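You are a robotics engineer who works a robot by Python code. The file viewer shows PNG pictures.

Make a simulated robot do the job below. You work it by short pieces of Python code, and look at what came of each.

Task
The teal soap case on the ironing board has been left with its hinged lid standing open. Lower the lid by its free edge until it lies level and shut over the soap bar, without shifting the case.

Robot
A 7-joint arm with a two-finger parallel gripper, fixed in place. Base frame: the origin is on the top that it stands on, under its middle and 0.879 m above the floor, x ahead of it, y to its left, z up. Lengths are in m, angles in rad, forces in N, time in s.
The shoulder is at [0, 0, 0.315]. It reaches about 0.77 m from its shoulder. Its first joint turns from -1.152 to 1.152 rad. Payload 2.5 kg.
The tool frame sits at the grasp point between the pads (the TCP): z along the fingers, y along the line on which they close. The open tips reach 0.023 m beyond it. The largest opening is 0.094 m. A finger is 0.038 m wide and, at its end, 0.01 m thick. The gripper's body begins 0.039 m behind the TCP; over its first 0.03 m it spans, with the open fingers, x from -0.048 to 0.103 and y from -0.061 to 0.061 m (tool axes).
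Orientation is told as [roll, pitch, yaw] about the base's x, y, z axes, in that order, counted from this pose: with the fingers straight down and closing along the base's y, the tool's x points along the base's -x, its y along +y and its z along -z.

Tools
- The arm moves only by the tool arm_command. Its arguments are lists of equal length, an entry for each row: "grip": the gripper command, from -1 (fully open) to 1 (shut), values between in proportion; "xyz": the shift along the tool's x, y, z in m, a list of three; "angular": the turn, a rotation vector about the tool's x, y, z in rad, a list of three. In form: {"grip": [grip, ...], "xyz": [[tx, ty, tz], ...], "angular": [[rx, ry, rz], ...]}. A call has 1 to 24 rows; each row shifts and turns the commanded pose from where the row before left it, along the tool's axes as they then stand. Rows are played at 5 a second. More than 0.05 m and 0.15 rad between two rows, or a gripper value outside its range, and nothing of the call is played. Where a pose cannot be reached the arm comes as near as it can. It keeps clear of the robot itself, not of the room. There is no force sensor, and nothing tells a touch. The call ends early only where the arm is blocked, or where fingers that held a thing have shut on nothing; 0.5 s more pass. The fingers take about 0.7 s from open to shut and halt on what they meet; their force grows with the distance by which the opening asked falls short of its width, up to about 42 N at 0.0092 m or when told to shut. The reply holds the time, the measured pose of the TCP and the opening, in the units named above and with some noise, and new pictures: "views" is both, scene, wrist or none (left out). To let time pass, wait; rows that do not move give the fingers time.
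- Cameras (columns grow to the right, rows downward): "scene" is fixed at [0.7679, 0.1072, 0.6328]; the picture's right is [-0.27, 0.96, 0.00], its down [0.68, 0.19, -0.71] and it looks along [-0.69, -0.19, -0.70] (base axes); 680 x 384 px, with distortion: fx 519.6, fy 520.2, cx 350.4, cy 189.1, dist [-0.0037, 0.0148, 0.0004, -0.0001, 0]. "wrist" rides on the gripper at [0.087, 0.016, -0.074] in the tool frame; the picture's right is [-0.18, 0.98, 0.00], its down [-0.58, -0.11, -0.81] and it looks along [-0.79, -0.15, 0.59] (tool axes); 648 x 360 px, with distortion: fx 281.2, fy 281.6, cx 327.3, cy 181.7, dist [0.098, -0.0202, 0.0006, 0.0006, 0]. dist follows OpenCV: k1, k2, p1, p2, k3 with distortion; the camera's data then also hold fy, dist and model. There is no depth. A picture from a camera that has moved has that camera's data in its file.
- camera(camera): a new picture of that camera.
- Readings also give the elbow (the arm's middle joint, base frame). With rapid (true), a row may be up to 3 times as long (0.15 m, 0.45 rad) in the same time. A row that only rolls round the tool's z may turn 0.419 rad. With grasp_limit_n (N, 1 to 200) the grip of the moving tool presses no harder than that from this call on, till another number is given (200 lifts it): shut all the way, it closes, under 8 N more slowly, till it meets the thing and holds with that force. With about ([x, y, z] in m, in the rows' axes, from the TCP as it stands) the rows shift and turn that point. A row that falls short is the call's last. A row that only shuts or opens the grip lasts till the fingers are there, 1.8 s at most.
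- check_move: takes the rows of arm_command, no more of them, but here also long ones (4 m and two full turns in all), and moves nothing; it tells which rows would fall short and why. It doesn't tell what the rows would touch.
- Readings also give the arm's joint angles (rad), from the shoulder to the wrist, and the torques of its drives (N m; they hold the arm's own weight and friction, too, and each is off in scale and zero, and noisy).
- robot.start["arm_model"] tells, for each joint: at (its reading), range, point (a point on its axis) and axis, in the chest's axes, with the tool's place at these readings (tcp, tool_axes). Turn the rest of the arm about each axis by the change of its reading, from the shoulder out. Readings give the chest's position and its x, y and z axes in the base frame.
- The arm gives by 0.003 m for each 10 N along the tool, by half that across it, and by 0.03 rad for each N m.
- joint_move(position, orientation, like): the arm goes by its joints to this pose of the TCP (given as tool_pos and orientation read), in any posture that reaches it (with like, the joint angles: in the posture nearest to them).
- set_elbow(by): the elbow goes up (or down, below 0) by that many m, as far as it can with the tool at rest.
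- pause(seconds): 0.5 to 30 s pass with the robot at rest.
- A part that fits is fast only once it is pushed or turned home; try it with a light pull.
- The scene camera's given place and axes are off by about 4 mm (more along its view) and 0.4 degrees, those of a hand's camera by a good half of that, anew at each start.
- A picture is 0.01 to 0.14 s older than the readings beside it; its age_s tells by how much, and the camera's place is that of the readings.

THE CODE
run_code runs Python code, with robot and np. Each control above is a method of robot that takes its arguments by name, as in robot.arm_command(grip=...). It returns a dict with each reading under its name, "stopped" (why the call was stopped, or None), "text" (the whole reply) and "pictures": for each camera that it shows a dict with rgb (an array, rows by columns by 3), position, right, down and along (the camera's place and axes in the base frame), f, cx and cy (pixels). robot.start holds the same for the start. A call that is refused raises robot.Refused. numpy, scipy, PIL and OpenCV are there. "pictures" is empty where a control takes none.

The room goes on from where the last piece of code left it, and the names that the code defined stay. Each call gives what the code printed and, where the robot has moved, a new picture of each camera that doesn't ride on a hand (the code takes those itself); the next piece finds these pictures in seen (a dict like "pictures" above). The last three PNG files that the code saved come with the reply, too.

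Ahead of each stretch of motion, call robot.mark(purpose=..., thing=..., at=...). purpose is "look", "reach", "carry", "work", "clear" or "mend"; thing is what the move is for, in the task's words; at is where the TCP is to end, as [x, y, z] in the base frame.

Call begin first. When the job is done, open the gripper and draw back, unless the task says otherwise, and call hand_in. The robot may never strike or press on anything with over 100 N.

Request:
begin()

```text
The code runs in /workdir/runs/start0.
t: 0.0
tool_pos: [0.3479, -0.1214, 0.264]
orientation: [0.0, 0.001, 0.001]
gripper_width: 0.0938
joint angles: [0.33, 0.293, -0.007, 1.927, 0.002, 0.92, -0.339]
joint torques: [0.37, -6.14, -0.08, -2.86, -0.01, 0.1, 0.01]
elbow: [0.1073, -0.0383, 0.5971]
chest position: [-0.0009, 0.0007, 0.3157]
chest axes: [[1.0, 0.0, 0.0], [0.0, 1.0, 0.0], [0.0, 0.0, 1.0]]
at 0 s; pictures: scene
```

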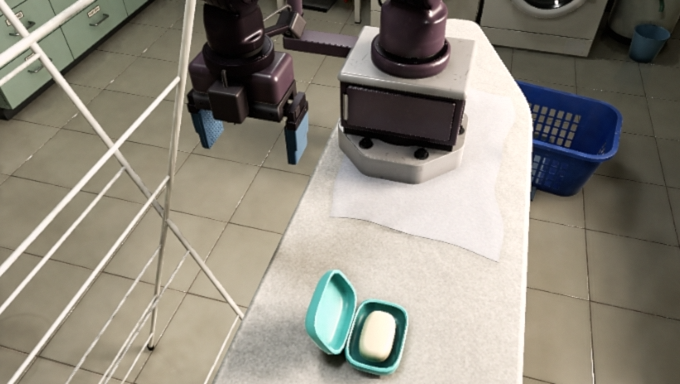

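```python
import cv2
from PIL import Image
print(robot.start.keys())
print(robot.start['text'])
print(robot.start['arm_model'])
r=robot.camera(camera='scene'); S=r['pictures']['scene']
r=robot.camera(camera='wrist'); W=r['pictures']['wrist']
for p in (S,W):
    print({k:v for k,v in p.items() if k!='rgb'})
Image.fromarray(W['rgb']).resize((1296,720),Image.LANCZOS).save('w.png')
Image.fromarray(S['rgb'][254:384,280:440]).resize((1280,1040),Image.BICUBIC).save('s.png')
```

```text
dict_keys(['stopped', 'text', 't', 'tool_pos', 'orientation', 'gripper_width', 'joint angles', 'joint torques', 'elbow', 'chest position', 'chest axes', 'pictures', 'arm_model'])
t: 0.0
tool_pos: [0.3479, -0.1214, 0.264]
orientation: [0.0, 0.001, 0.001]
gripper_width: 0.0938
joint angles: [0.33, 0.293, -0.007, 1.927, 0.002, 0.92, -0.339]
joint torques: [0.37, -6.14, -0.08, -2.86, -0.01, 0.1, 0.01]
elbow: [0.1073, -0.0383, 0.5971]
chest position: [-0.0009, 0.0007, 0.3157]
chest axes: [[1.0, 0.0, 0.0], [0.0, 1.0, 0.0], [0.0, 0.0, 1.0]]
{'at': [0.32952, 0.29356, -0.00698, 1.92737, 0.00244, 0.92049, -0.3379], 'range': [[-1.11701, 1.11701], [-1.46608, 2.05949], [-2.56563, 2.56563], [0.03491, 2.56563], [-2.86234, 2.86234], [-2.00713, 2.00713], [-3.00197, 3.00197]], 'point': [[0.0, 0.0, -0.115], [0.0, 0.0, 0.0], [0.0246, -0.0084, 0.0862], [0.1069, -0.0367, 0.2793], [0.1946, -0.0675, 0.2429], [0.3478, -0.1213, 0.1195], [0.3478, -0.1213, 0.0555]], 'axis': [[0.0, 0.0, -1.0], [0.3236, 0.9462, 0.0], [0.2738, -0.0936, 0.9572], [0.3299, 0.944, -0.002], [0.751, -0.2638, -0.6053], [0.3313, 0.9435, -0.0001], [0.0002, -0.0001, -1.0]], 'slides': [False, False, False, False, False, False, False], 'tcp': [0.3478, -0.1213, -0.0515], 'tool_axes': [[-1.0, -0.0001, -0.0002], [-0.0001, 1.0, -0.0001], [0.0002, -0.0001, -1.0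]]}
{'position': array([0.7679, 0.1072, 0.6328]), 'right': array([-0.2661,  0.964 ,  0.    ]), 'down': array([ 0.675 ,  0.1863, -0.714 ]), 'along': array([-0.6882, -0.19  , -0.7002]), 'f': 519.6, 'cx': 350.4, 'cy': 189.1, 'fy': 520.2, 'dist': array([-0.0037,  0.0148,  0.0004, -0.0001,  0.    ]), 'model': 'radial', 'age_s': 0.124}
{'position': array([ 0.2618, -0.1051,  0.3383]), 'right': array([1.843e-01, 9.828e-01, 8.000e-04]), 'down': array([ 0.5816, -0.1097,  0.806 ]), 'along': array([ 0.7923, -0.1481, -0.5919]), 'f': 281.2, 'cx': 327.3, 'cy': 181.7, 'fy': 281.6, 'dist': array([ 0.098 , -0.0202,  0.0006,  0.0006,  0.    ]), 'model': 'radial', 'age_s': 0.131}
at 0 s; pictures: w.png, s.png
```

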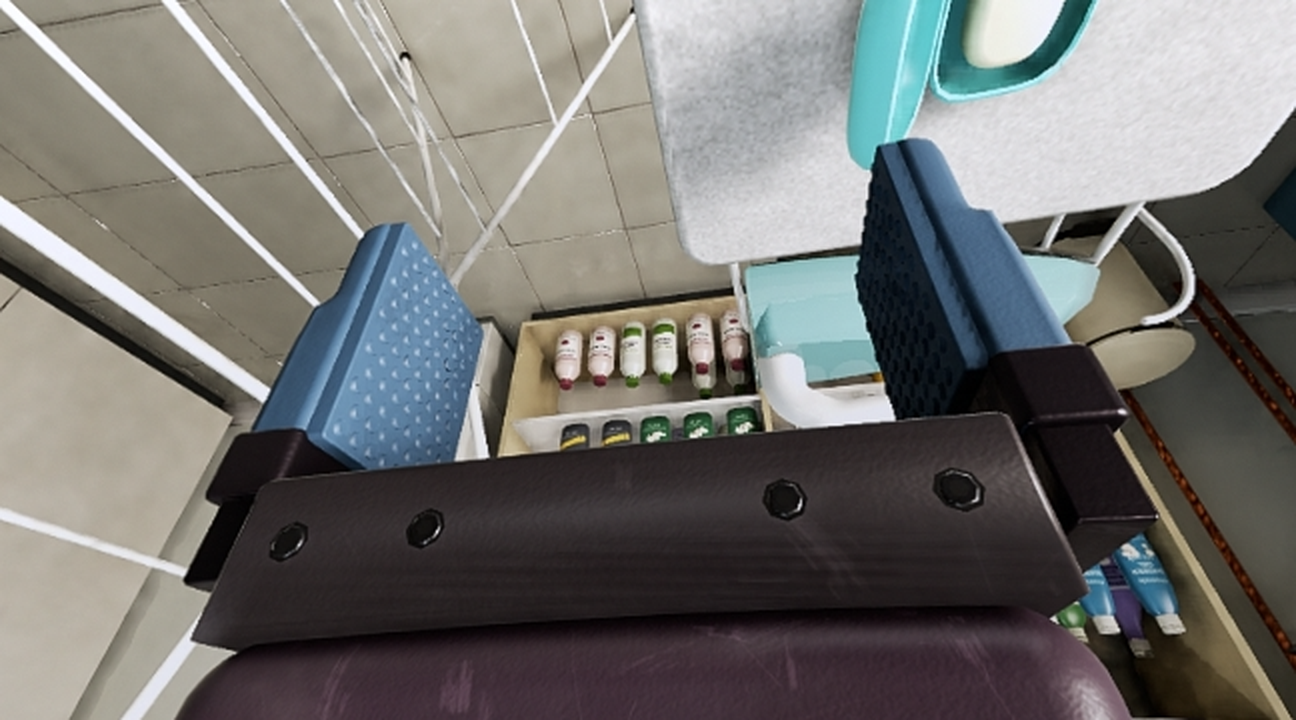

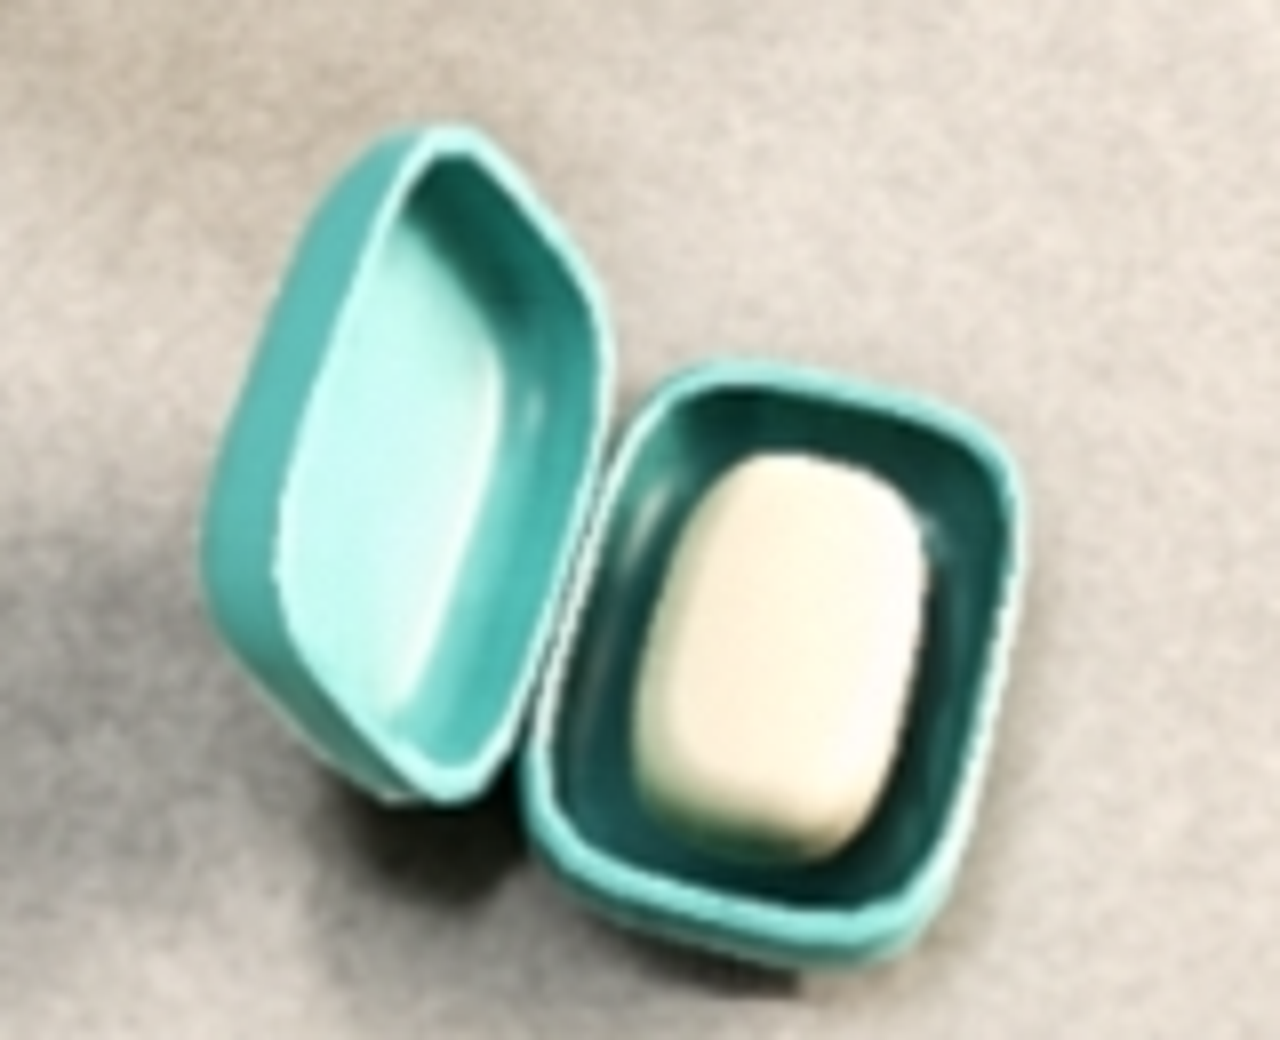

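```python
def avg(cam,n=8):
    ps=[robot.camera(camera=cam)['pictures'][cam] for _ in range(n)]
    p=dict(ps[0]); p['rgb']=np.mean([q['rgb'].astype(float) for q in ps],0)
    for k in ('position','right','down','along'):
        p[k]=np.mean([q[k] for q in ps],0)
    return p
S=avg('scene'); W=avg('wrist')
def K(p): return np.array([[p['f'],0,p['cx']],[0,p['fy'],p['cy']],[0,0,1]])
def Rm(p): return np.array([p['right'],p['down'],p['along']])
def ray(p,u,v):
    q=cv2.undistortPoints(np.array([[[u,v]]],float),K(p),np.array(p['dist']))[0,0]
    d=Rm(p).T@np.array([q[0],q[1],1]); return d/np.linalg.norm(d)
def onz(p,u,v,z):
    d=ray(p,u,v); return p['position']+d*(z-p['position'][2])/d[2]
def proj(p,X):
    X=np.atleast_2d(X); c=(X-p['position'])@Rm(p).T
    return cv2.projectPoints(c.astype(float),np.zeros(3),np.zeros(3),K(p),np.array(p['dist']))[0][:,0]
def tri(p,a,q,b):
    d1=ray(p,*a); d2=ray(q,*b)
    t=np.linalg.lstsq(np.c_[d1,-d2],q['position']-p['position'],rcond=None)[0]
    A=p['position']+t[0]*d1;B=q['position']+t[1]*d2
    return (A+B)/2,np.linalg.norm(A-B)
def crop(p,x0,y0,x1,y1,s,name,curves=()):
    im=cv2.resize(np.clip(p['rgb'][y0:y1,x0:x1],0,255).astype(np.uint8),None,fx=s,fy=s,interpolation=cv2.INTER_CUBIC)
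    for X,col in curves:
        uv=(proj(p,X)-[x0,y0]+0.5)*s-0.5
        for u in uv: 
            if np.abs(u).max()<1e4: cv2.circle(im,(int(round(u[0])),int(round(u[1]))),1,col,-1)
    Image.fromarray(im).save(name)
crop(S,290,260,420,384,8,'s.png')
crop(W,400,0,570,110,8,'w.png')
for uv in [(720,370),(980,430),(900,930),(560,850),(600,500),(540,700)]:
    u=280+(uv[0]+.5)/8-.5; v=254+(uv[1]+.5)/8-.5
    print(uv,onz(S,u,v,0.02).round(4),onz(S,u,v,0.03).round(4))
```

```text
(720, 370) [0.3692 0.0246 0.02  ] [0.3757 0.026  0.03  ]
(980, 430) [0.3691 0.0704 0.02  ] [0.3756 0.071  0.03  ]
(900, 930) [0.4609 0.0762 0.02  ] [0.4659 0.0767 0.03  ]
(560, 850) [0.4621 0.0217 0.02  ] [0.4671 0.0231 0.03  ]
(600, 500) [0.3996 0.0113 0.02  ] [0.4056 0.0129 0.03  ]
(540, 700) [0.4379 0.0116 0.02  ] [0.4433 0.0132 0.03  ]
at 0 s; pictures: s.png, w.png
```

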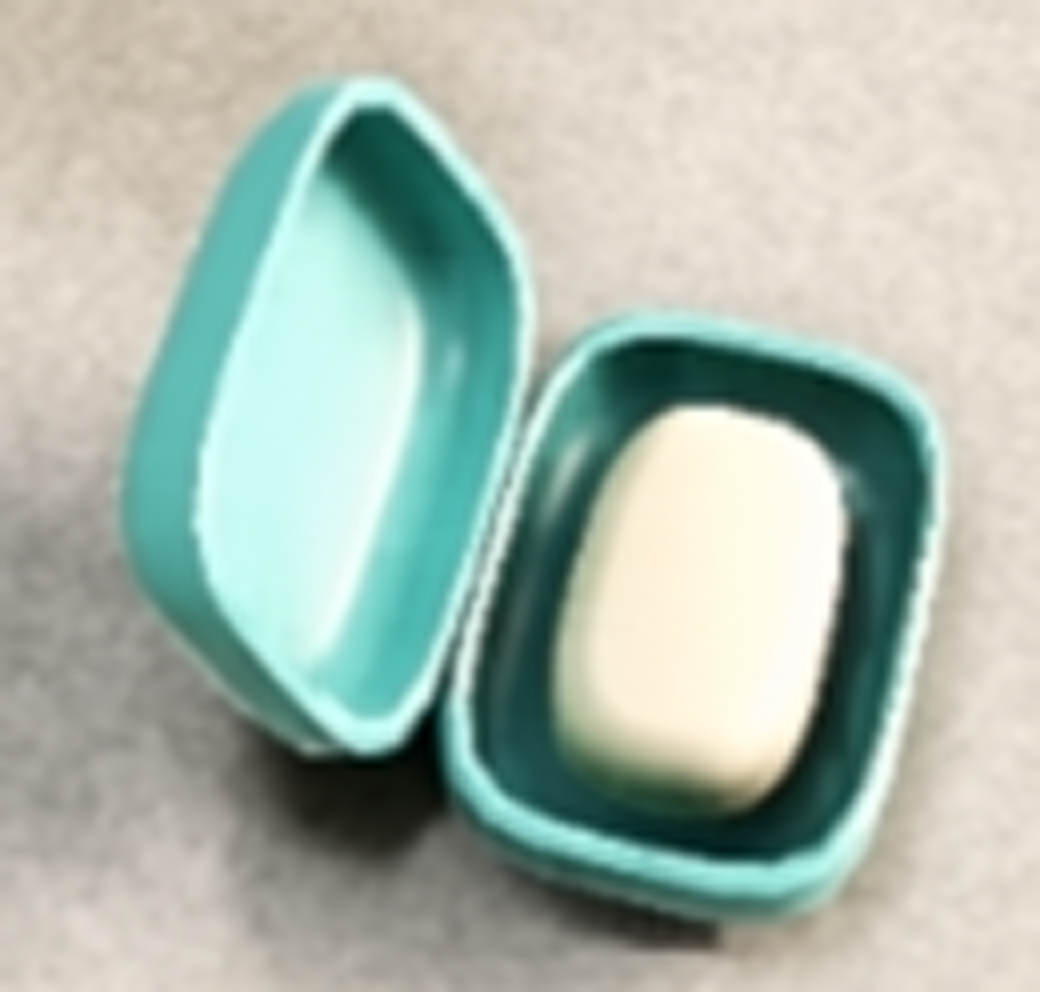

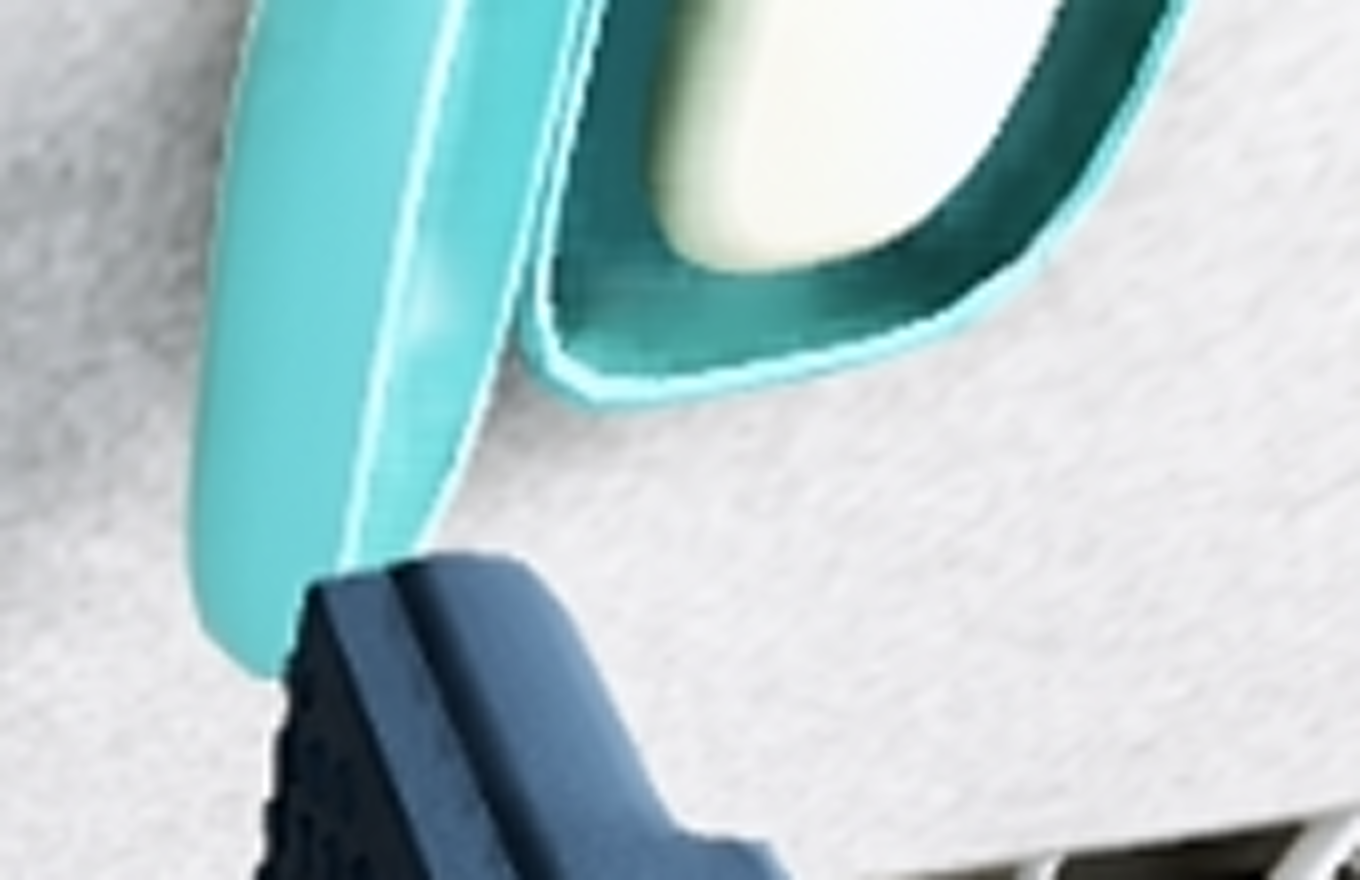

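```python
from scipy.optimize import least_squares
from scipy.spatial.transform import Rotation as Rot
def px(l,x0,y0,s): return (np.array(l,float)+.5)/s-.5+[x0,y0]
sb=px([(680,325),(780,338),(860,365),(915,410),(935,480),(925,560),(908,660),(885,770),(855,850),(800,872),(700,860),(600,838),(510,812),(465,750),(460,680),(485,570),(515,470),(550,390),(610,335)],290,260,8)
sl=px([(370,90),(410,110),(470,190),(515,260),(527,330),(515,410),(490,520),(455,620),(420,700),(375,738),(325,715),(260,650),(215,580),(200,510),(213,430),(240,330),(280,220),(320,130)],290,260,8)
wb=px([(595,10),(565,130),(543,260),(548,340),(600,388),(700,383),(820,360),(940,325),(1030,268),(1110,160),(1180,20)],400,0,8)
wl=px([(455,10),(425,140),(395,280),(370,420),(350,550),(578,10),(545,150),(505,320),(470,440),(430,535)],400,0,8)
tt=np.linspace(0,2*np.pi,1200)
def model(q,th=None):
    cx,cy,h,a,b,n,yaw,th0,g=q[:9]
    if th is None: th=th0
    r=(np.abs(np.cos(tt)/a)**n+np.abs(np.sin(tt)/b)**n)**(-1/n)
    L=np.c_[r*np.cos(tt),r*np.sin(tt),0*tt]
    H=np.array([0,-b-g,0])
    L2=(L-H)@Rot.from_rotvec([th,0,0]).as_matrix().T+H
    Rz=Rot.from_rotvec([0,0,yaw]).as_matrix(); c=np.array([cx,cy,h])
    return L@Rz.T+c,L2@Rz.T+c,Rz@H+c
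def dist(p,X,pts):
    uv=proj(p,X); A=uv[:-1];D=uv[1:]-A
    t=np.clip(((pts[:,None]-A)*D).sum(2)/(D*D).sum(1),0,1)
    return np.linalg.norm(pts[:,None]-A-t[...,None]*D,axis=2).min(1)
def res(q):
    B,L,H=model(q)
    return np.r_[dist(S,B,sb),dist(S,L,sl),dist(W,B,wb),dist(W,L,wl)]
f=least_squares(res,[0.42,0.047,0.022,0.052,0.035,4,0,1.9,0.002],x_scale=[.01,.01,.01,.01,.01,1,.1,.1,.01])
q=f.x;print(q.round(4),np.degrees(q[7]),np.sqrt(np.mean(f.fun**2)))
B,L,H=model(q);print(H,L[L[:,2].argmax()])
crop(S,290,260,420,384,8,'s.png',[(B,(255,0,0)),(L,(0,0,255))])
crop(W,400,0,570,110,8,'w.png',[(B,(255,0,0)),(L,(0,0,255))])
```

```text
[ 0.4184  0.0475  0.0199  0.0496  0.0363  3.9578 -0.0562  1.8747  0.0065] 107.41351134903029 3.414015596543379
[0.41596759 0.00475724 0.01990427] [ 0.41459097 -0.01887601  0.09538336]
at 0 s; pictures: s.png, w.png
```

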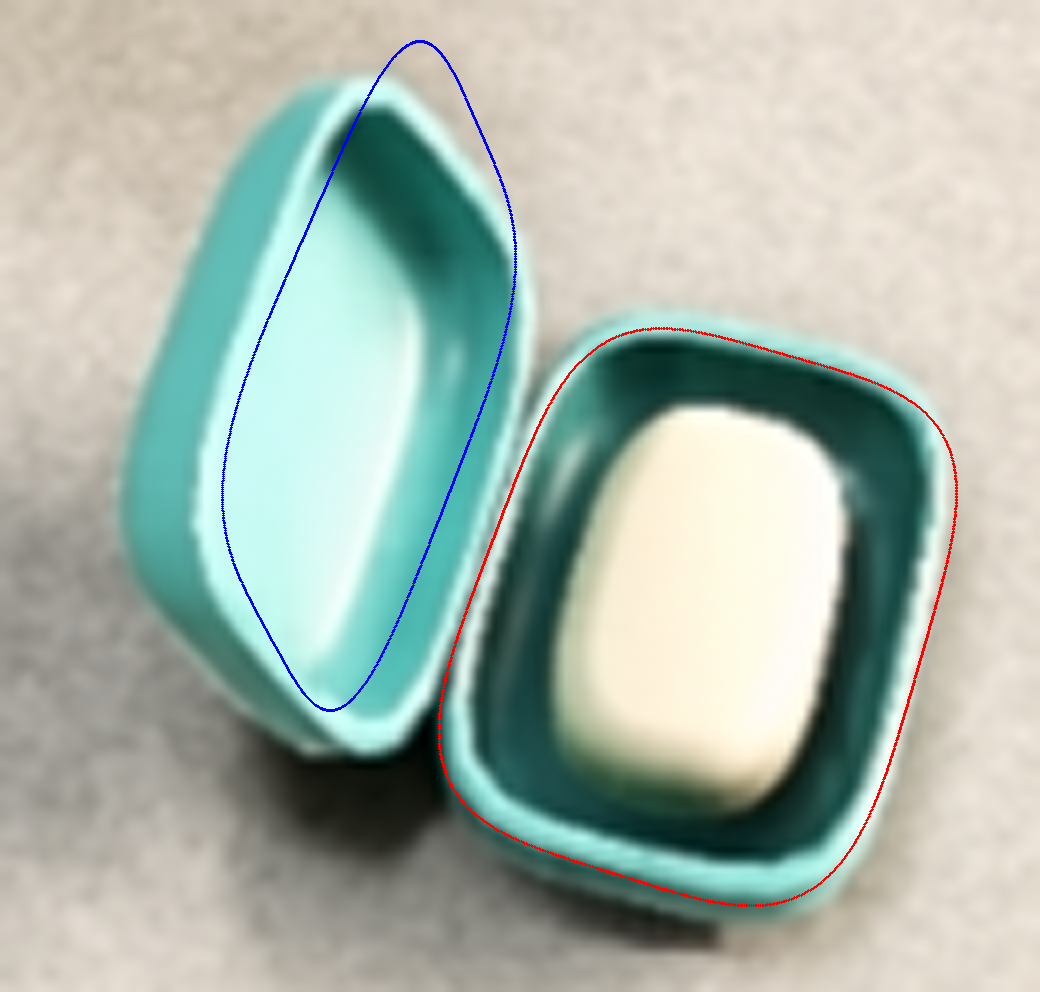

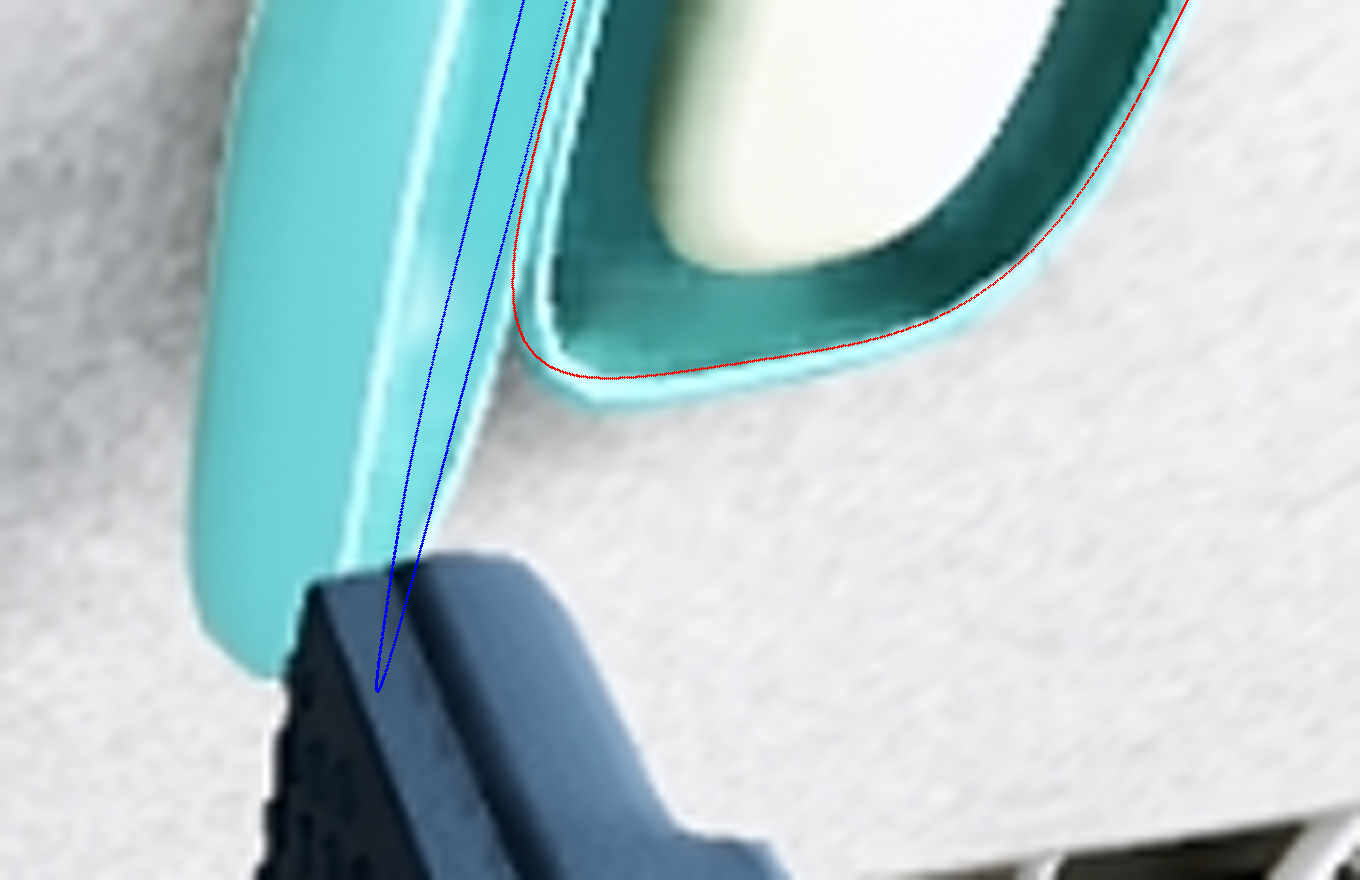

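```python
best=None
for th in (2.0,2.1,2.2):
    f=least_squares(res,[0.42,0.047,0.022,0.050,0.034,4,0.02,th,0.002],x_scale=[.01,.01,.01,.01,.01,1,.1,.1,.01])
    print(f.x.round(4),np.degrees(f.x[7]),np.sqrt(np.mean(f.fun**2)))
    if best is None or f.cost<best.cost: best=f
q=best.x
B,L,H=model(q);print(H,L[L[:,2].argmax()])
crop(S,290,260,420,384,8,'s.png',[(B,(255,0,0)),(L,(0,0,255))])
crop(W,400,0,570,110,8,'w.png',[(B,(255,0,0)),(L,(0,0,255))])
```

```text
[4.1840e-01 4.7000e-02 2.4200e-02 4.8200e-02 3.4800e-02 3.9283e+00
 7.7000e-03 2.0935e+00 1.7000e-03] 119.94612325867617 0.5689346734117768
[4.1840e-01 4.7000e-02 2.4200e-02 4.8200e-02 3.4800e-02 3.9283e+00
 7.7000e-03 2.0935e+00 1.7000e-03] 119.94612383421102 0.5689346734116697
[4.1840e-01 4.7000e-02 2.4200e-02 4.8200e-02 3.4800e-02 3.9283e+00
 7.7000e-03 2.0935e+00 1.7000e-03] 119.94612389264373 0.5689346734116754
[0.41873045 0.01056445 0.02423619] [ 0.41895968 -0.02500631  0.08598179]
at 0 s; pictures: s.png, w.png
```

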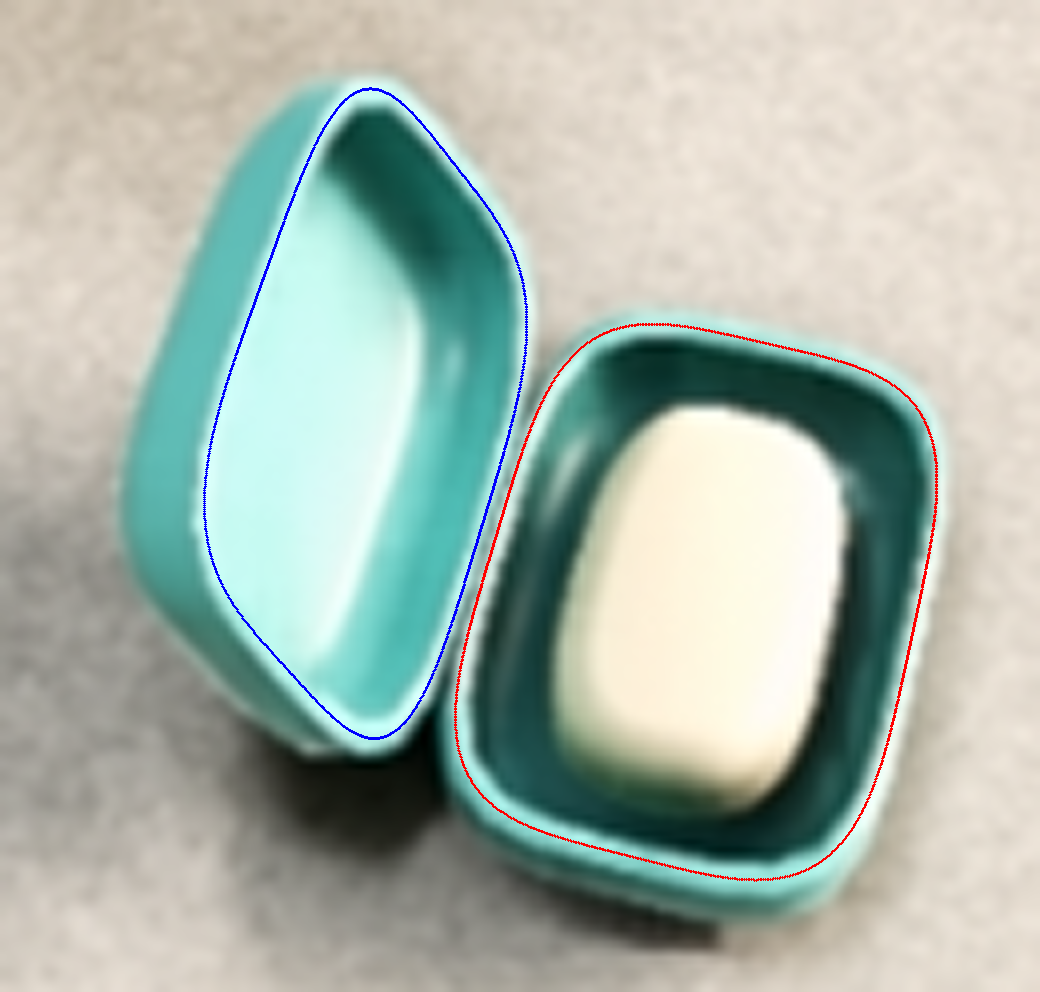

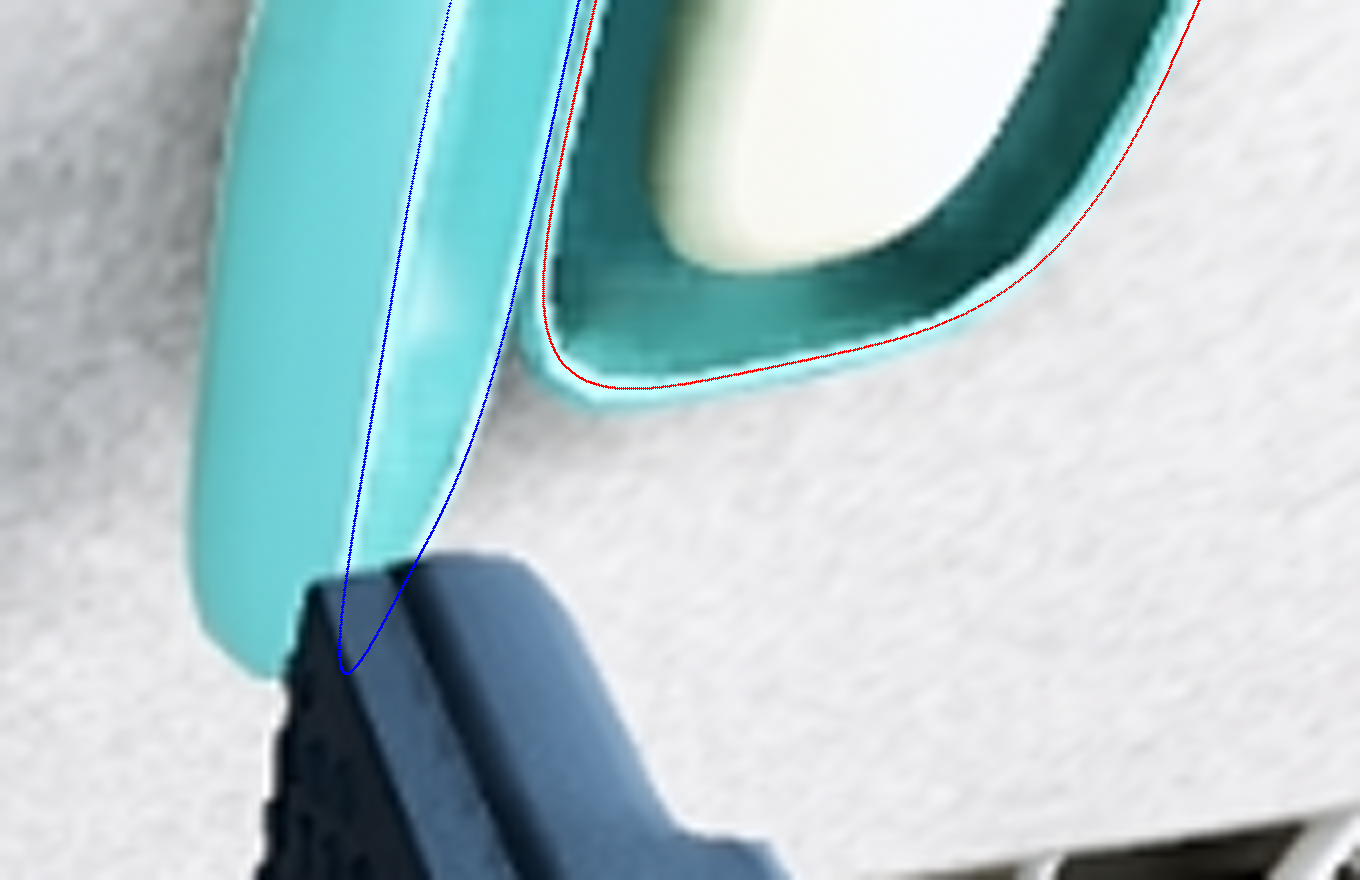

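```python
def lidframe(q,th=None):
    th=q[7] if th is None else th
    R=Rot.from_rotvec([0,0,q[6]]).as_matrix()@Rot.from_rotvec([th,0,0]).as_matrix()
    return R,model(q)[2]
R,H=lidframe(q)
for p,pts in ((W,px([(225,140),(205,300),(192,460)],400,0,8)),(S,px([(205,210),(160,330),(130,440)],290,260,8))):
    for u in pts:
        o=R.T@(p['position']-H); d=R.T@ray(p,*u)
        print([ (o+d*(uu-o[1])/d[1]).round(4) for uu in (0.06,0.068)])
# rack
print('foot',tri(S,(151,347),W,(202.5,28.5)))
for uv in [(180,78),(190,0),(0,80),(0,270)]:
    print(uv,[onz(S,*uv,z).round(2) for z in (0.0,0.2,0.4)])
R0=np.diag([-1.,1,-1])
def Rtool(phi,yaw=0.): # phi>0: wrist leans to +y
    return Rot.from_rotvec([0,0,yaw]).as_matrix()@Rot.from_rotvec([-phi,0,0]).as_matrix()@R0
cmdP=np.array([0.3478,-0.1213,0.2638]); cmdR=R0.copy()
def rows(poses,P=None,Rc=None):
    P=cmdP if P is None else P; Rc=cmdR if Rc is None else Rc
    xyz=[];ang=[]
    for p,Rn in poses:
        xyz.append((Rc.T@(p-P)).tolist()); ang.append(Rot.from_matrix(Rc.T@Rn).as_rotvec().tolist()); P,Rc=p,Rn
    return xyz,ang
def g(w): return 1-2*w/0.094
phi=np.radians(-20); Rt=Rtool(phi,q[6])
edge=H+R@np.array([0,0.073,0.009])
pre=edge-Rt[:,2]*(0.023+0.025)
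print(edge,pre)
N=10
s=np.linspace(0,1,N+1)[1:]; s=s*s*(3-2*s)
c1=pre-Rt[:,2]*0.06
poses=[((1-t)**2*cmdP+2*t*(1-t)*c1+t*t*pre,Rtool(phi*t,q[6]*t)) for t in s]
xyz,ang=rows(poses); gr=[g(0.094+(0.032-0.094)*t) for t in np.linspace(0,1,N+1)[1:]]
print(np.linalg.norm(xyz,axis=1).round(3))
print(robot.check_move(grip=gr,xyz=xyz,angular=ang)['text'])
x2,a2=rows([poses[-1],(np.array([.418,.04,.11]),Rtool(.3)),(np.array([.418,.085,.075]),Rtool(.785)),(np.array([.418,.097,.048]),Rtool(.785))])
print(robot.check_move(grip=[0]*4,xyz=x2,angular=a2)['text'])
```

```text
[array([-0.0192,  0.06  ,  0.0229]), array([-0.0233,  0.068 ,  0.0205])]
[array([-0.0016,  0.06  ,  0.0233]), array([-0.0062,  0.068 ,  0.0209])]
[array([0.0183, 0.06  , 0.0229]), array([0.0131, 0.068 , 0.0205])]
[array([-0.0244,  0.06  ,  0.0282]), array([-0.0173,  0.068 ,  0.0203])]
[array([-0.0005,  0.06  ,  0.0281]), array([0.0062, 0.068 , 0.0202])]
[array([0.0207, 0.06  , 0.0257]), array([0.027 , 0.068 , 0.0179])]
foot (array([ 0.44814396, -0.32707991, -0.13143482]), np.float64(0.0258657959926009))
(180, 78) [array([-0.09, -0.52,  0.  ]), array([ 0.18, -0.32,  0.2 ]), array([ 0.45, -0.12,  0.4 ])]
(190, 0) [array([-0.46, -0.69,  0.  ]), array([-0.07, -0.44,  0.2 ]), array([ 0.32, -0.19,  0.4 ])]
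(0, 80) [array([ 0.02, -0.9 ,  0.  ]), array([ 0.26, -0.58,  0.2 ]), array([ 0.49, -0.26,  0.4 ])]
(0, 270) [array([ 0.45, -0.52,  0.  ]), array([ 0.55, -0.33,  0.2 ]), array([ 0.65, -0.13,  0.4 ])]
[ 0.41907222 -0.03367323  0.08299767] [ 0.41919905 -0.0500897   0.12810292]
[0.007 0.017 0.024 0.027 0.026 0.024 0.02  0.015 0.009 0.003]
every row is in reach
every row is in reach
at 0 s; pictures: scene
```

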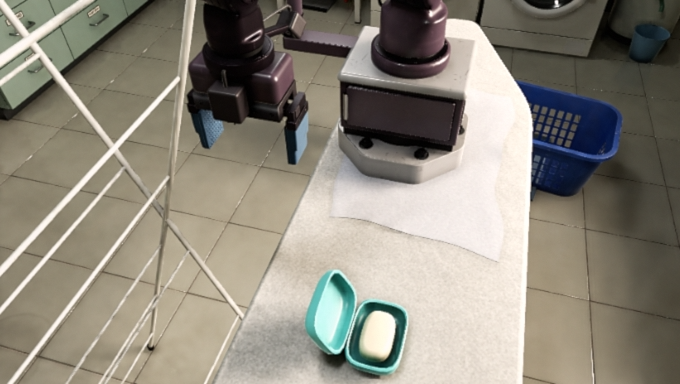

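```python
def go(poses,gr,**kw):
    global cmdP,cmdR
    xyz,ang=rows(poses)
    r=robot.arm_command(grip=list(gr),xyz=xyz,angular=ang,**kw)
    cmdP,cmdR=poses[-1]
    print(r['text']); print('cmd',cmdP.round(4),'stopped',r['stopped'])
    return r
edge=H+R@np.array([0,0.073,0.0105])
pre=edge-Rt[:,2]*(0.023+0.02)
c1=pre-Rt[:,2]*0.06
N=9
s=np.linspace(0,1,N+1)[1:]; s=s*s*(3-2*s)
poses=[((1-t)**2*cmdP+2*t*(1-t)*c1+t*t*pre,Rtool(phi*t,q[6]*t)) for t in s]
G=0.032
gr=[g(0.094+(G-0.094)*min(1,t*1.3)) for t in np.linspace(0,1,N+1)[1:]]
robot.mark(purpose='reach',thing="free edge of the soap case's lid",at=pre.tolist())
r=go(poses,gr)
S1=avg('scene',4);W1=avg('wrist',6)
crop(W1,0,0,648,360,2,'w.png',[(B,(255,0,0)),(L,(0,0,255))])
crop(S1,250,184,450,384,5,'s.png')
```

```text
t: 2.2
tool_pos: [0.4206, -0.0485, 0.1219]
orientation: [0.344, -0.002, 0.011]
gripper_width: 0.0317
joint angles: [0.398, 0.799, 0.197, 1.714, 0.286, 0.747, -0.487]
joint torques: [0.25, -8.42, 0.82, -1.98, 0.18, 0.17, 0.04]
elbow: [0.2194, -0.0843, 0.5054]
joints allow a turn about the tool's z of: [4.014, -3.491]
chest position: [-0.0009, 0.0007, 0.3157]
chest axes: [[1.0, 0.0, 0.0], [0.0, 1.0, 0.0], [0.0, 0.0, 1.0]]
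cmd [ 0.4192 -0.0497  0.1227] stopped None
at 2 s; pictures: scene, w.png, s.png
```

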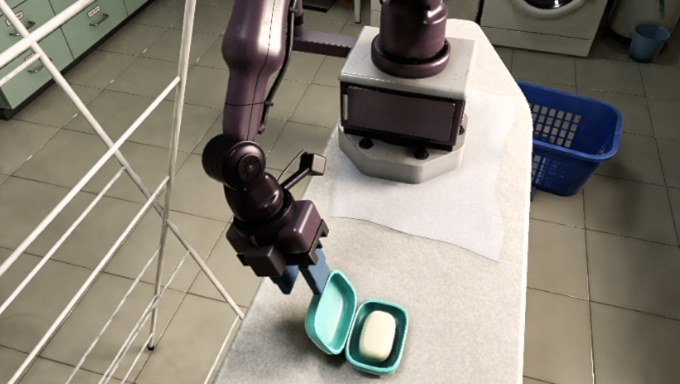

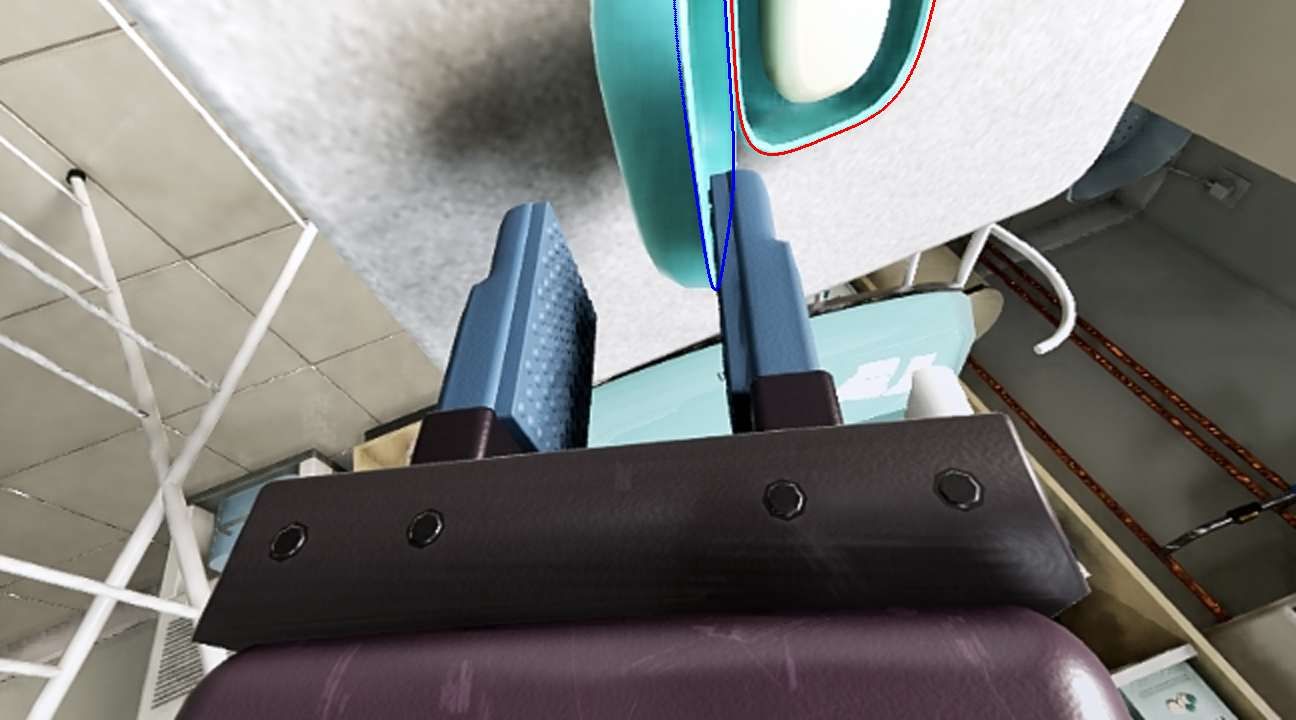

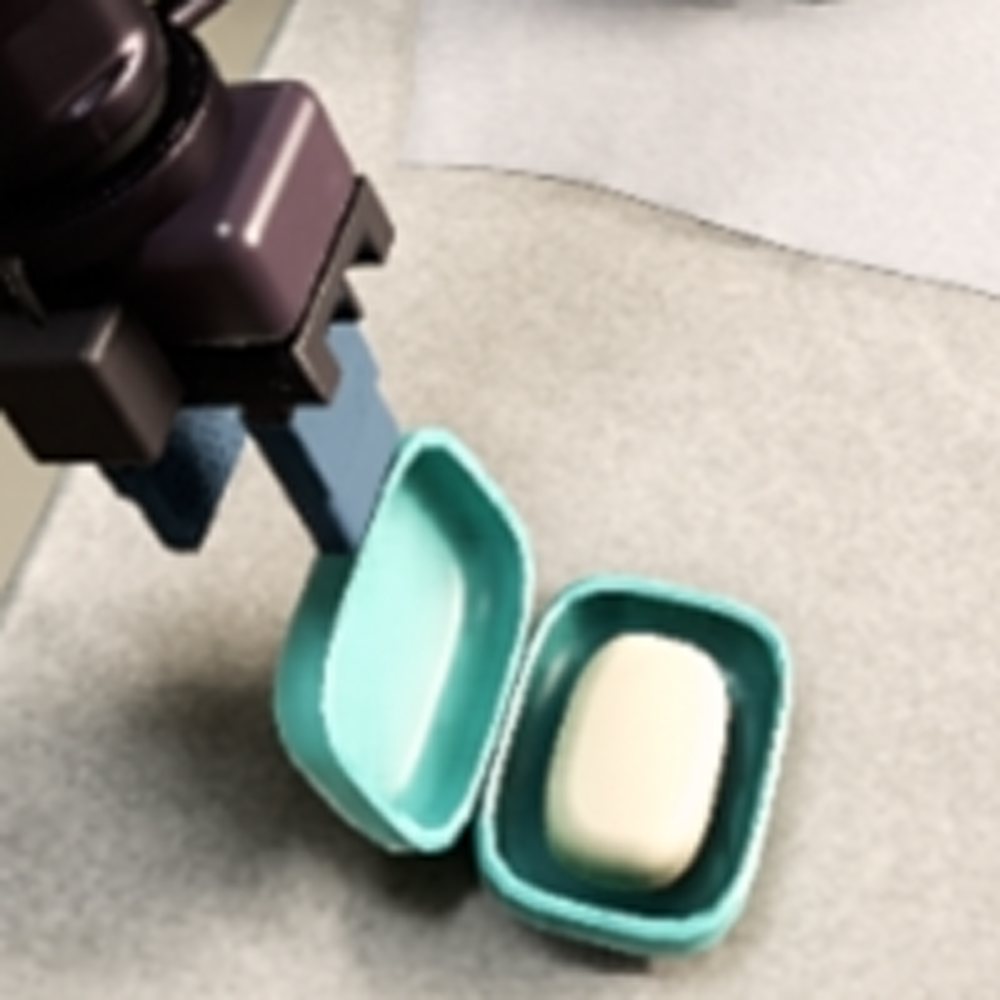

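```python
def meas(r):
    return np.array(r['tool_pos']),Rot.from_euler('xyz',r['orientation']).as_matrix()@R0
def pads(P,Rc,w):
    out=[]
    for sy in (-1,1):
        for x in np.linspace(-.019,.019,60): out.append([x,sy*w/2,.023])
        for z in np.linspace(-.02,.023,60):
            out.append([.019,sy*w/2,z]); out.append([-.019,sy*w/2,z])
        for y in np.linspace(0,.01,20): out.append([.019,sy*(w/2+y),.023])
    return np.array(out)@Rc.T+P
rr=[robot.camera(camera='wrist') for _ in range(3)]
print([x.get('tool_pos') for x in rr],rr[0]['text'])
P,Rc=meas(r)
crop(W1,240,0,490,190,6,'w.png',[(B[::4],(255,0,0)),(L[::4],(0,0,255)),(pads(P,Rc,.0317),(255,255,0))])
crop(S1,260,240,420,384,7,'s.png',[(B[::4],(255,0,0)),(L[::4],(0,0,255)),(pads(P,Rc,.0317),(255,255,0))])
```

```text
[None, None, None] taken
at 2 s; pictures: w.png, s.png
```

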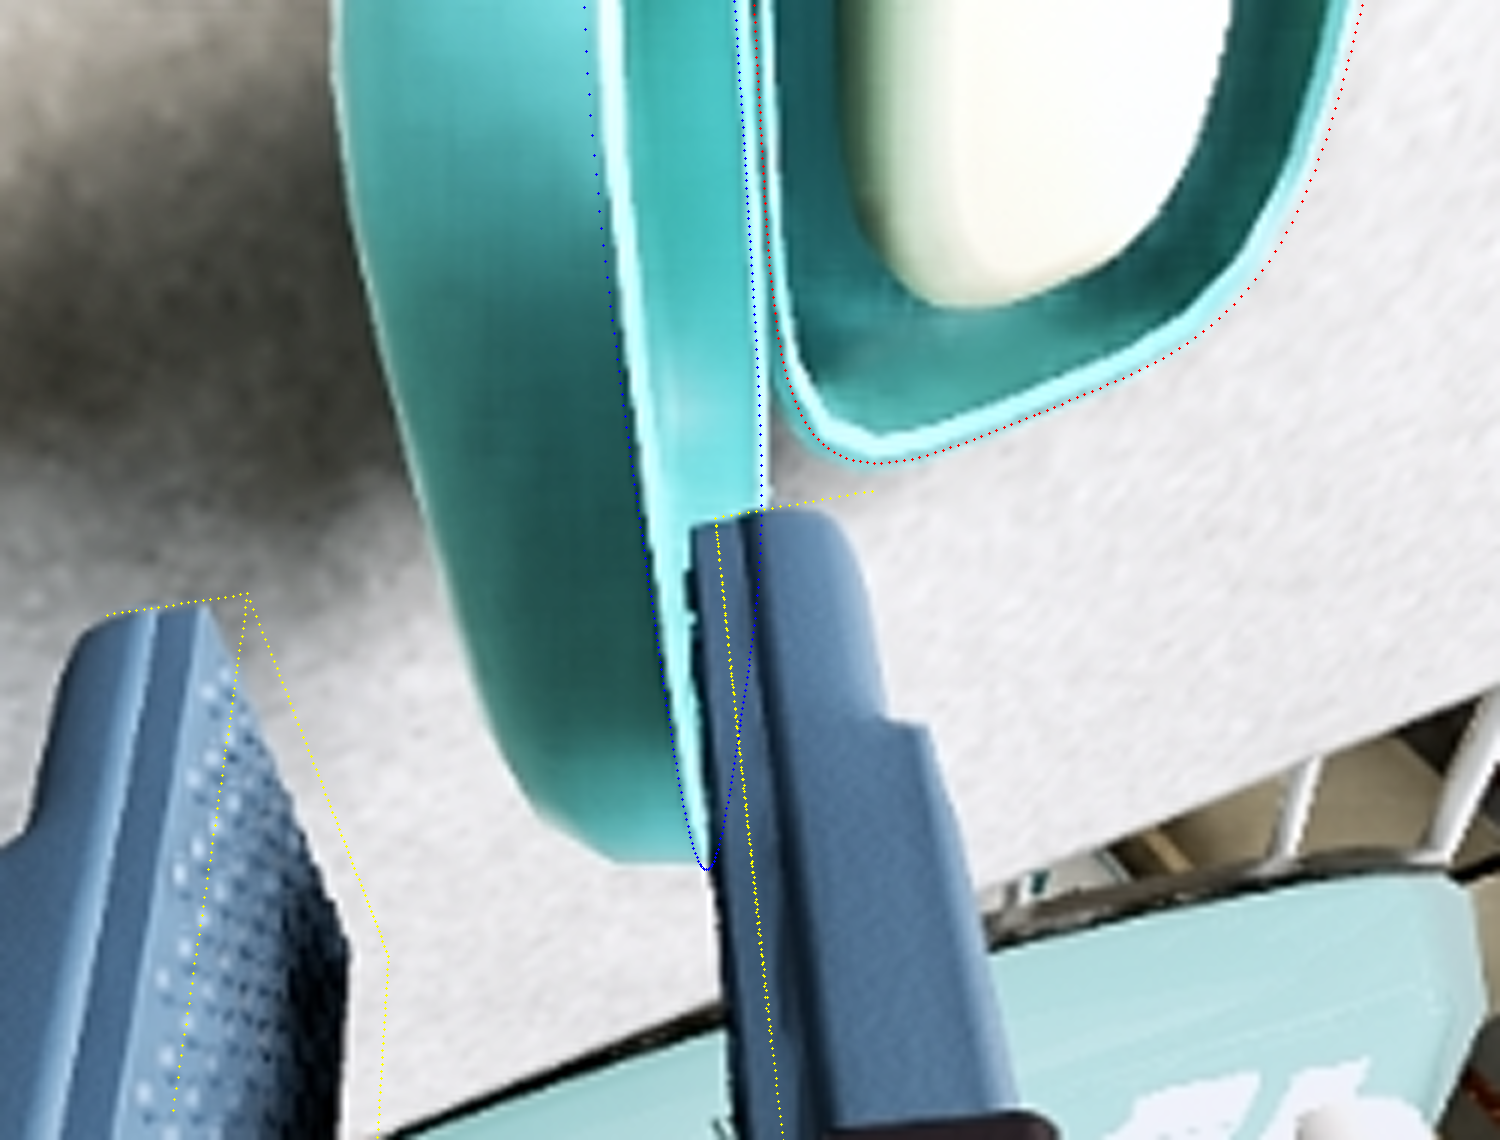

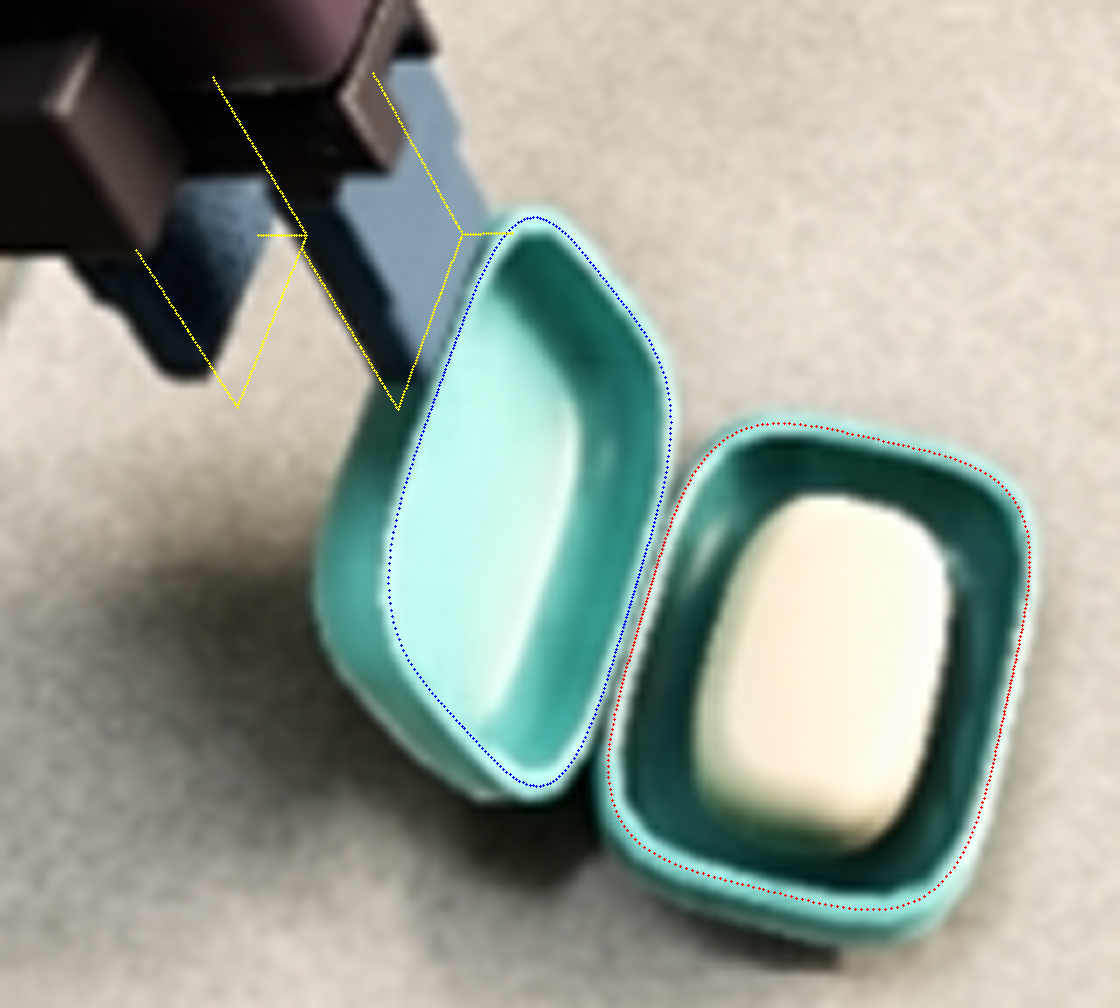

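```python
w1b=px([(768,20),(775,180),(788,350),(825,425),(880,448),(960,432),(1080,383),(1185,328),(1250,260),(1300,160),(1340,20)],240,0,6)
w1l=px([(610,20),(618,170),(634,350),(652,500),(678,700),(748,20),(756,200),(762,400)],240,0,6)
P0=np.array([0.3479,-0.1214,0.264]); Rc0=R0.copy()
# tool pose implied by each wrist picture's camera data
Rct=Rc0.T@Rm(W).T; pct=Rc0.T@(W['position']-P0)
def toolof(p):
    Rc=Rm(p).T@Rct.T; return p['position']-Rc@pct,Rc
def adj(p,e):
    o=dict(p); M=Rm(p).T
    o['position']=p['position']+M@e[:3]
    M=M@Rot.from_rotvec(e[3:6]).as_matrix()
    o['right'],o['down'],o['along']=M.T
    return o
P1,Rc1=toolof(W1); print(P1)
def res2(z):
    q=z[:9]; es=z[9:15]; ew=z[15:21]
    B,L,H=model(q); s=adj(S,es); w=adj(W,ew); w1=adj(W1,ew)
    hw=.0317/2+.0005; h0=.0938/2+.0005
    f1=proj(w1,np.array([[.019,-hw,.023],[.019,hw,.023],[-.019,-hw,.023]])@Rc1.T+P1)-px([(207,602),(692,526),(350,945)],240,0,6)
    f0=proj(w,np.array([[.019,-h0,.023],[.019,h0,.023]])@Rc0.T+P0)-px([(408,222),(877,146)],0,0,2)
    fs=proj(s,np.array([[-.019,-hw,.023]])@Rc1.T+P1)-px([(207,380)],260,240,7)
    return np.r_[np.r_[dist(s,B,sb),dist(s,L,sl),dist(w,B,wb),dist(w,L,wl),dist(w1,B,w1b),dist(w1,L,w1l)]/.6,f1.ravel()/1.,f0.ravel()/1.5,fs.ravel()/1.,
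        es[:3]/[.004,.004,.006],es[3:]/.007,ew[:3]/.0023,ew[3:]/.004]
f=least_squares(res2,np.r_[q,np.zeros(12)],x_scale=[.01,.01,.01,.01,.01,1,.1,.1,.01]+[.01]*12)
z=f.x; np.set_printoptions(suppress=True)
print(z.round(4),np.degrees(z[7]),f.fun[-24:].round(1),np.sqrt(np.mean(f.fun[:-24]**2)))
print(np.sqrt(np.diag(np.linalg.inv(f.jac.T@f.jac)))[:9].round(4))
q2=z[:9];es=z[9:15];ew=z[15:21]
B,L,H=model(q2);R,H=lidframe(q2);print(H)
for p,pts in ((adj(W,ew),px([(205,300)],400,0,8)),(adj(W1,ew),px([(333,60),(352,230),(395,430),(440,600)],240,0,6)),(adj(S,es),px([(160,330)],290,260,8))):
    for u in pts:
        o=R.T@(p['position']-H); d=R.T@ray(p,*u)
        print([ (o+d*(uu-o[1])/d[1]).round(4) for uu in (0.05,0.06,0.068)])
crop(adj(W1,ew),240,0,490,190,6,'w.png',[(B[::4],(255,0,0)),(L[::4],(0,0,255)),(pads(P1,Rc1,.0317),(255,255,0))])
crop(adj(S1,es),260,240,420,384,7,'s.png',[(B[::4],(255,0,0)),(L[::4],(0,0,255)),(pads(P1,Rc1,.0317),(255,255,0))])
```

```text
[ 0.41923949 -0.04814535  0.12035349]
[ 0.4198  0.0541  0.0175  0.0481  0.0349  3.8709  0.004   2.1051  0.0018
  0.003   0.0022  0.0023 -0.0064  0.0063  0.0075  0.0008 -0.0016 -0.0018
  0.0023  0.0087 -0.0001] 120.61393349550926 [ 0.9 -0.7 -0.9 -0.5  1.   2.   0.2 -0.9 -0.9 -0.2 -0.5 -0.6  0.8  0.5
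  0.4 -0.9  0.9  1.1  0.3 -0.7 -0.8  0.6  2.2 -0. ] 0.6463399680825247
[0.0008 0.0007 0.0011 0.0005 0.0003 0.1231 0.0047 0.0037 0.0002]
[0.41993407 0.01743492 0.01752969]
[array([0.0045, 0.05  , 0.0272]), array([-0.0012,  0.06  ,  0.0242]), array([-0.0058,  0.068 ,  0.0217])]
[array([-0.0296,  0.05  ,  0.0263]), array([-0.0339,  0.06  ,  0.0225]), array([-0.0373,  0.068 ,  0.0195])]
[array([-0.0166,  0.05  ,  0.0282]), array([-0.0217,  0.06  ,  0.0244]), array([-0.0259,  0.068 ,  0.0213])]
[array([0.0023, 0.05  , 0.029 ]), array([-0.0042,  0.06  ,  0.0251]), array([-0.0094,  0.068 ,  0.0219])]
[array([0.0221, 0.05  , 0.0289]), array([0.0142, 0.06  , 0.0249]), array([0.0079, 0.068 , 0.0218])]
[array([-0.0096,  0.05  ,  0.0382]), array([-0.0014,  0.06  ,  0.0283]), array([0.0053, 0.068 , 0.0203])]
at 2 s; pictures: w.png, s.png
```

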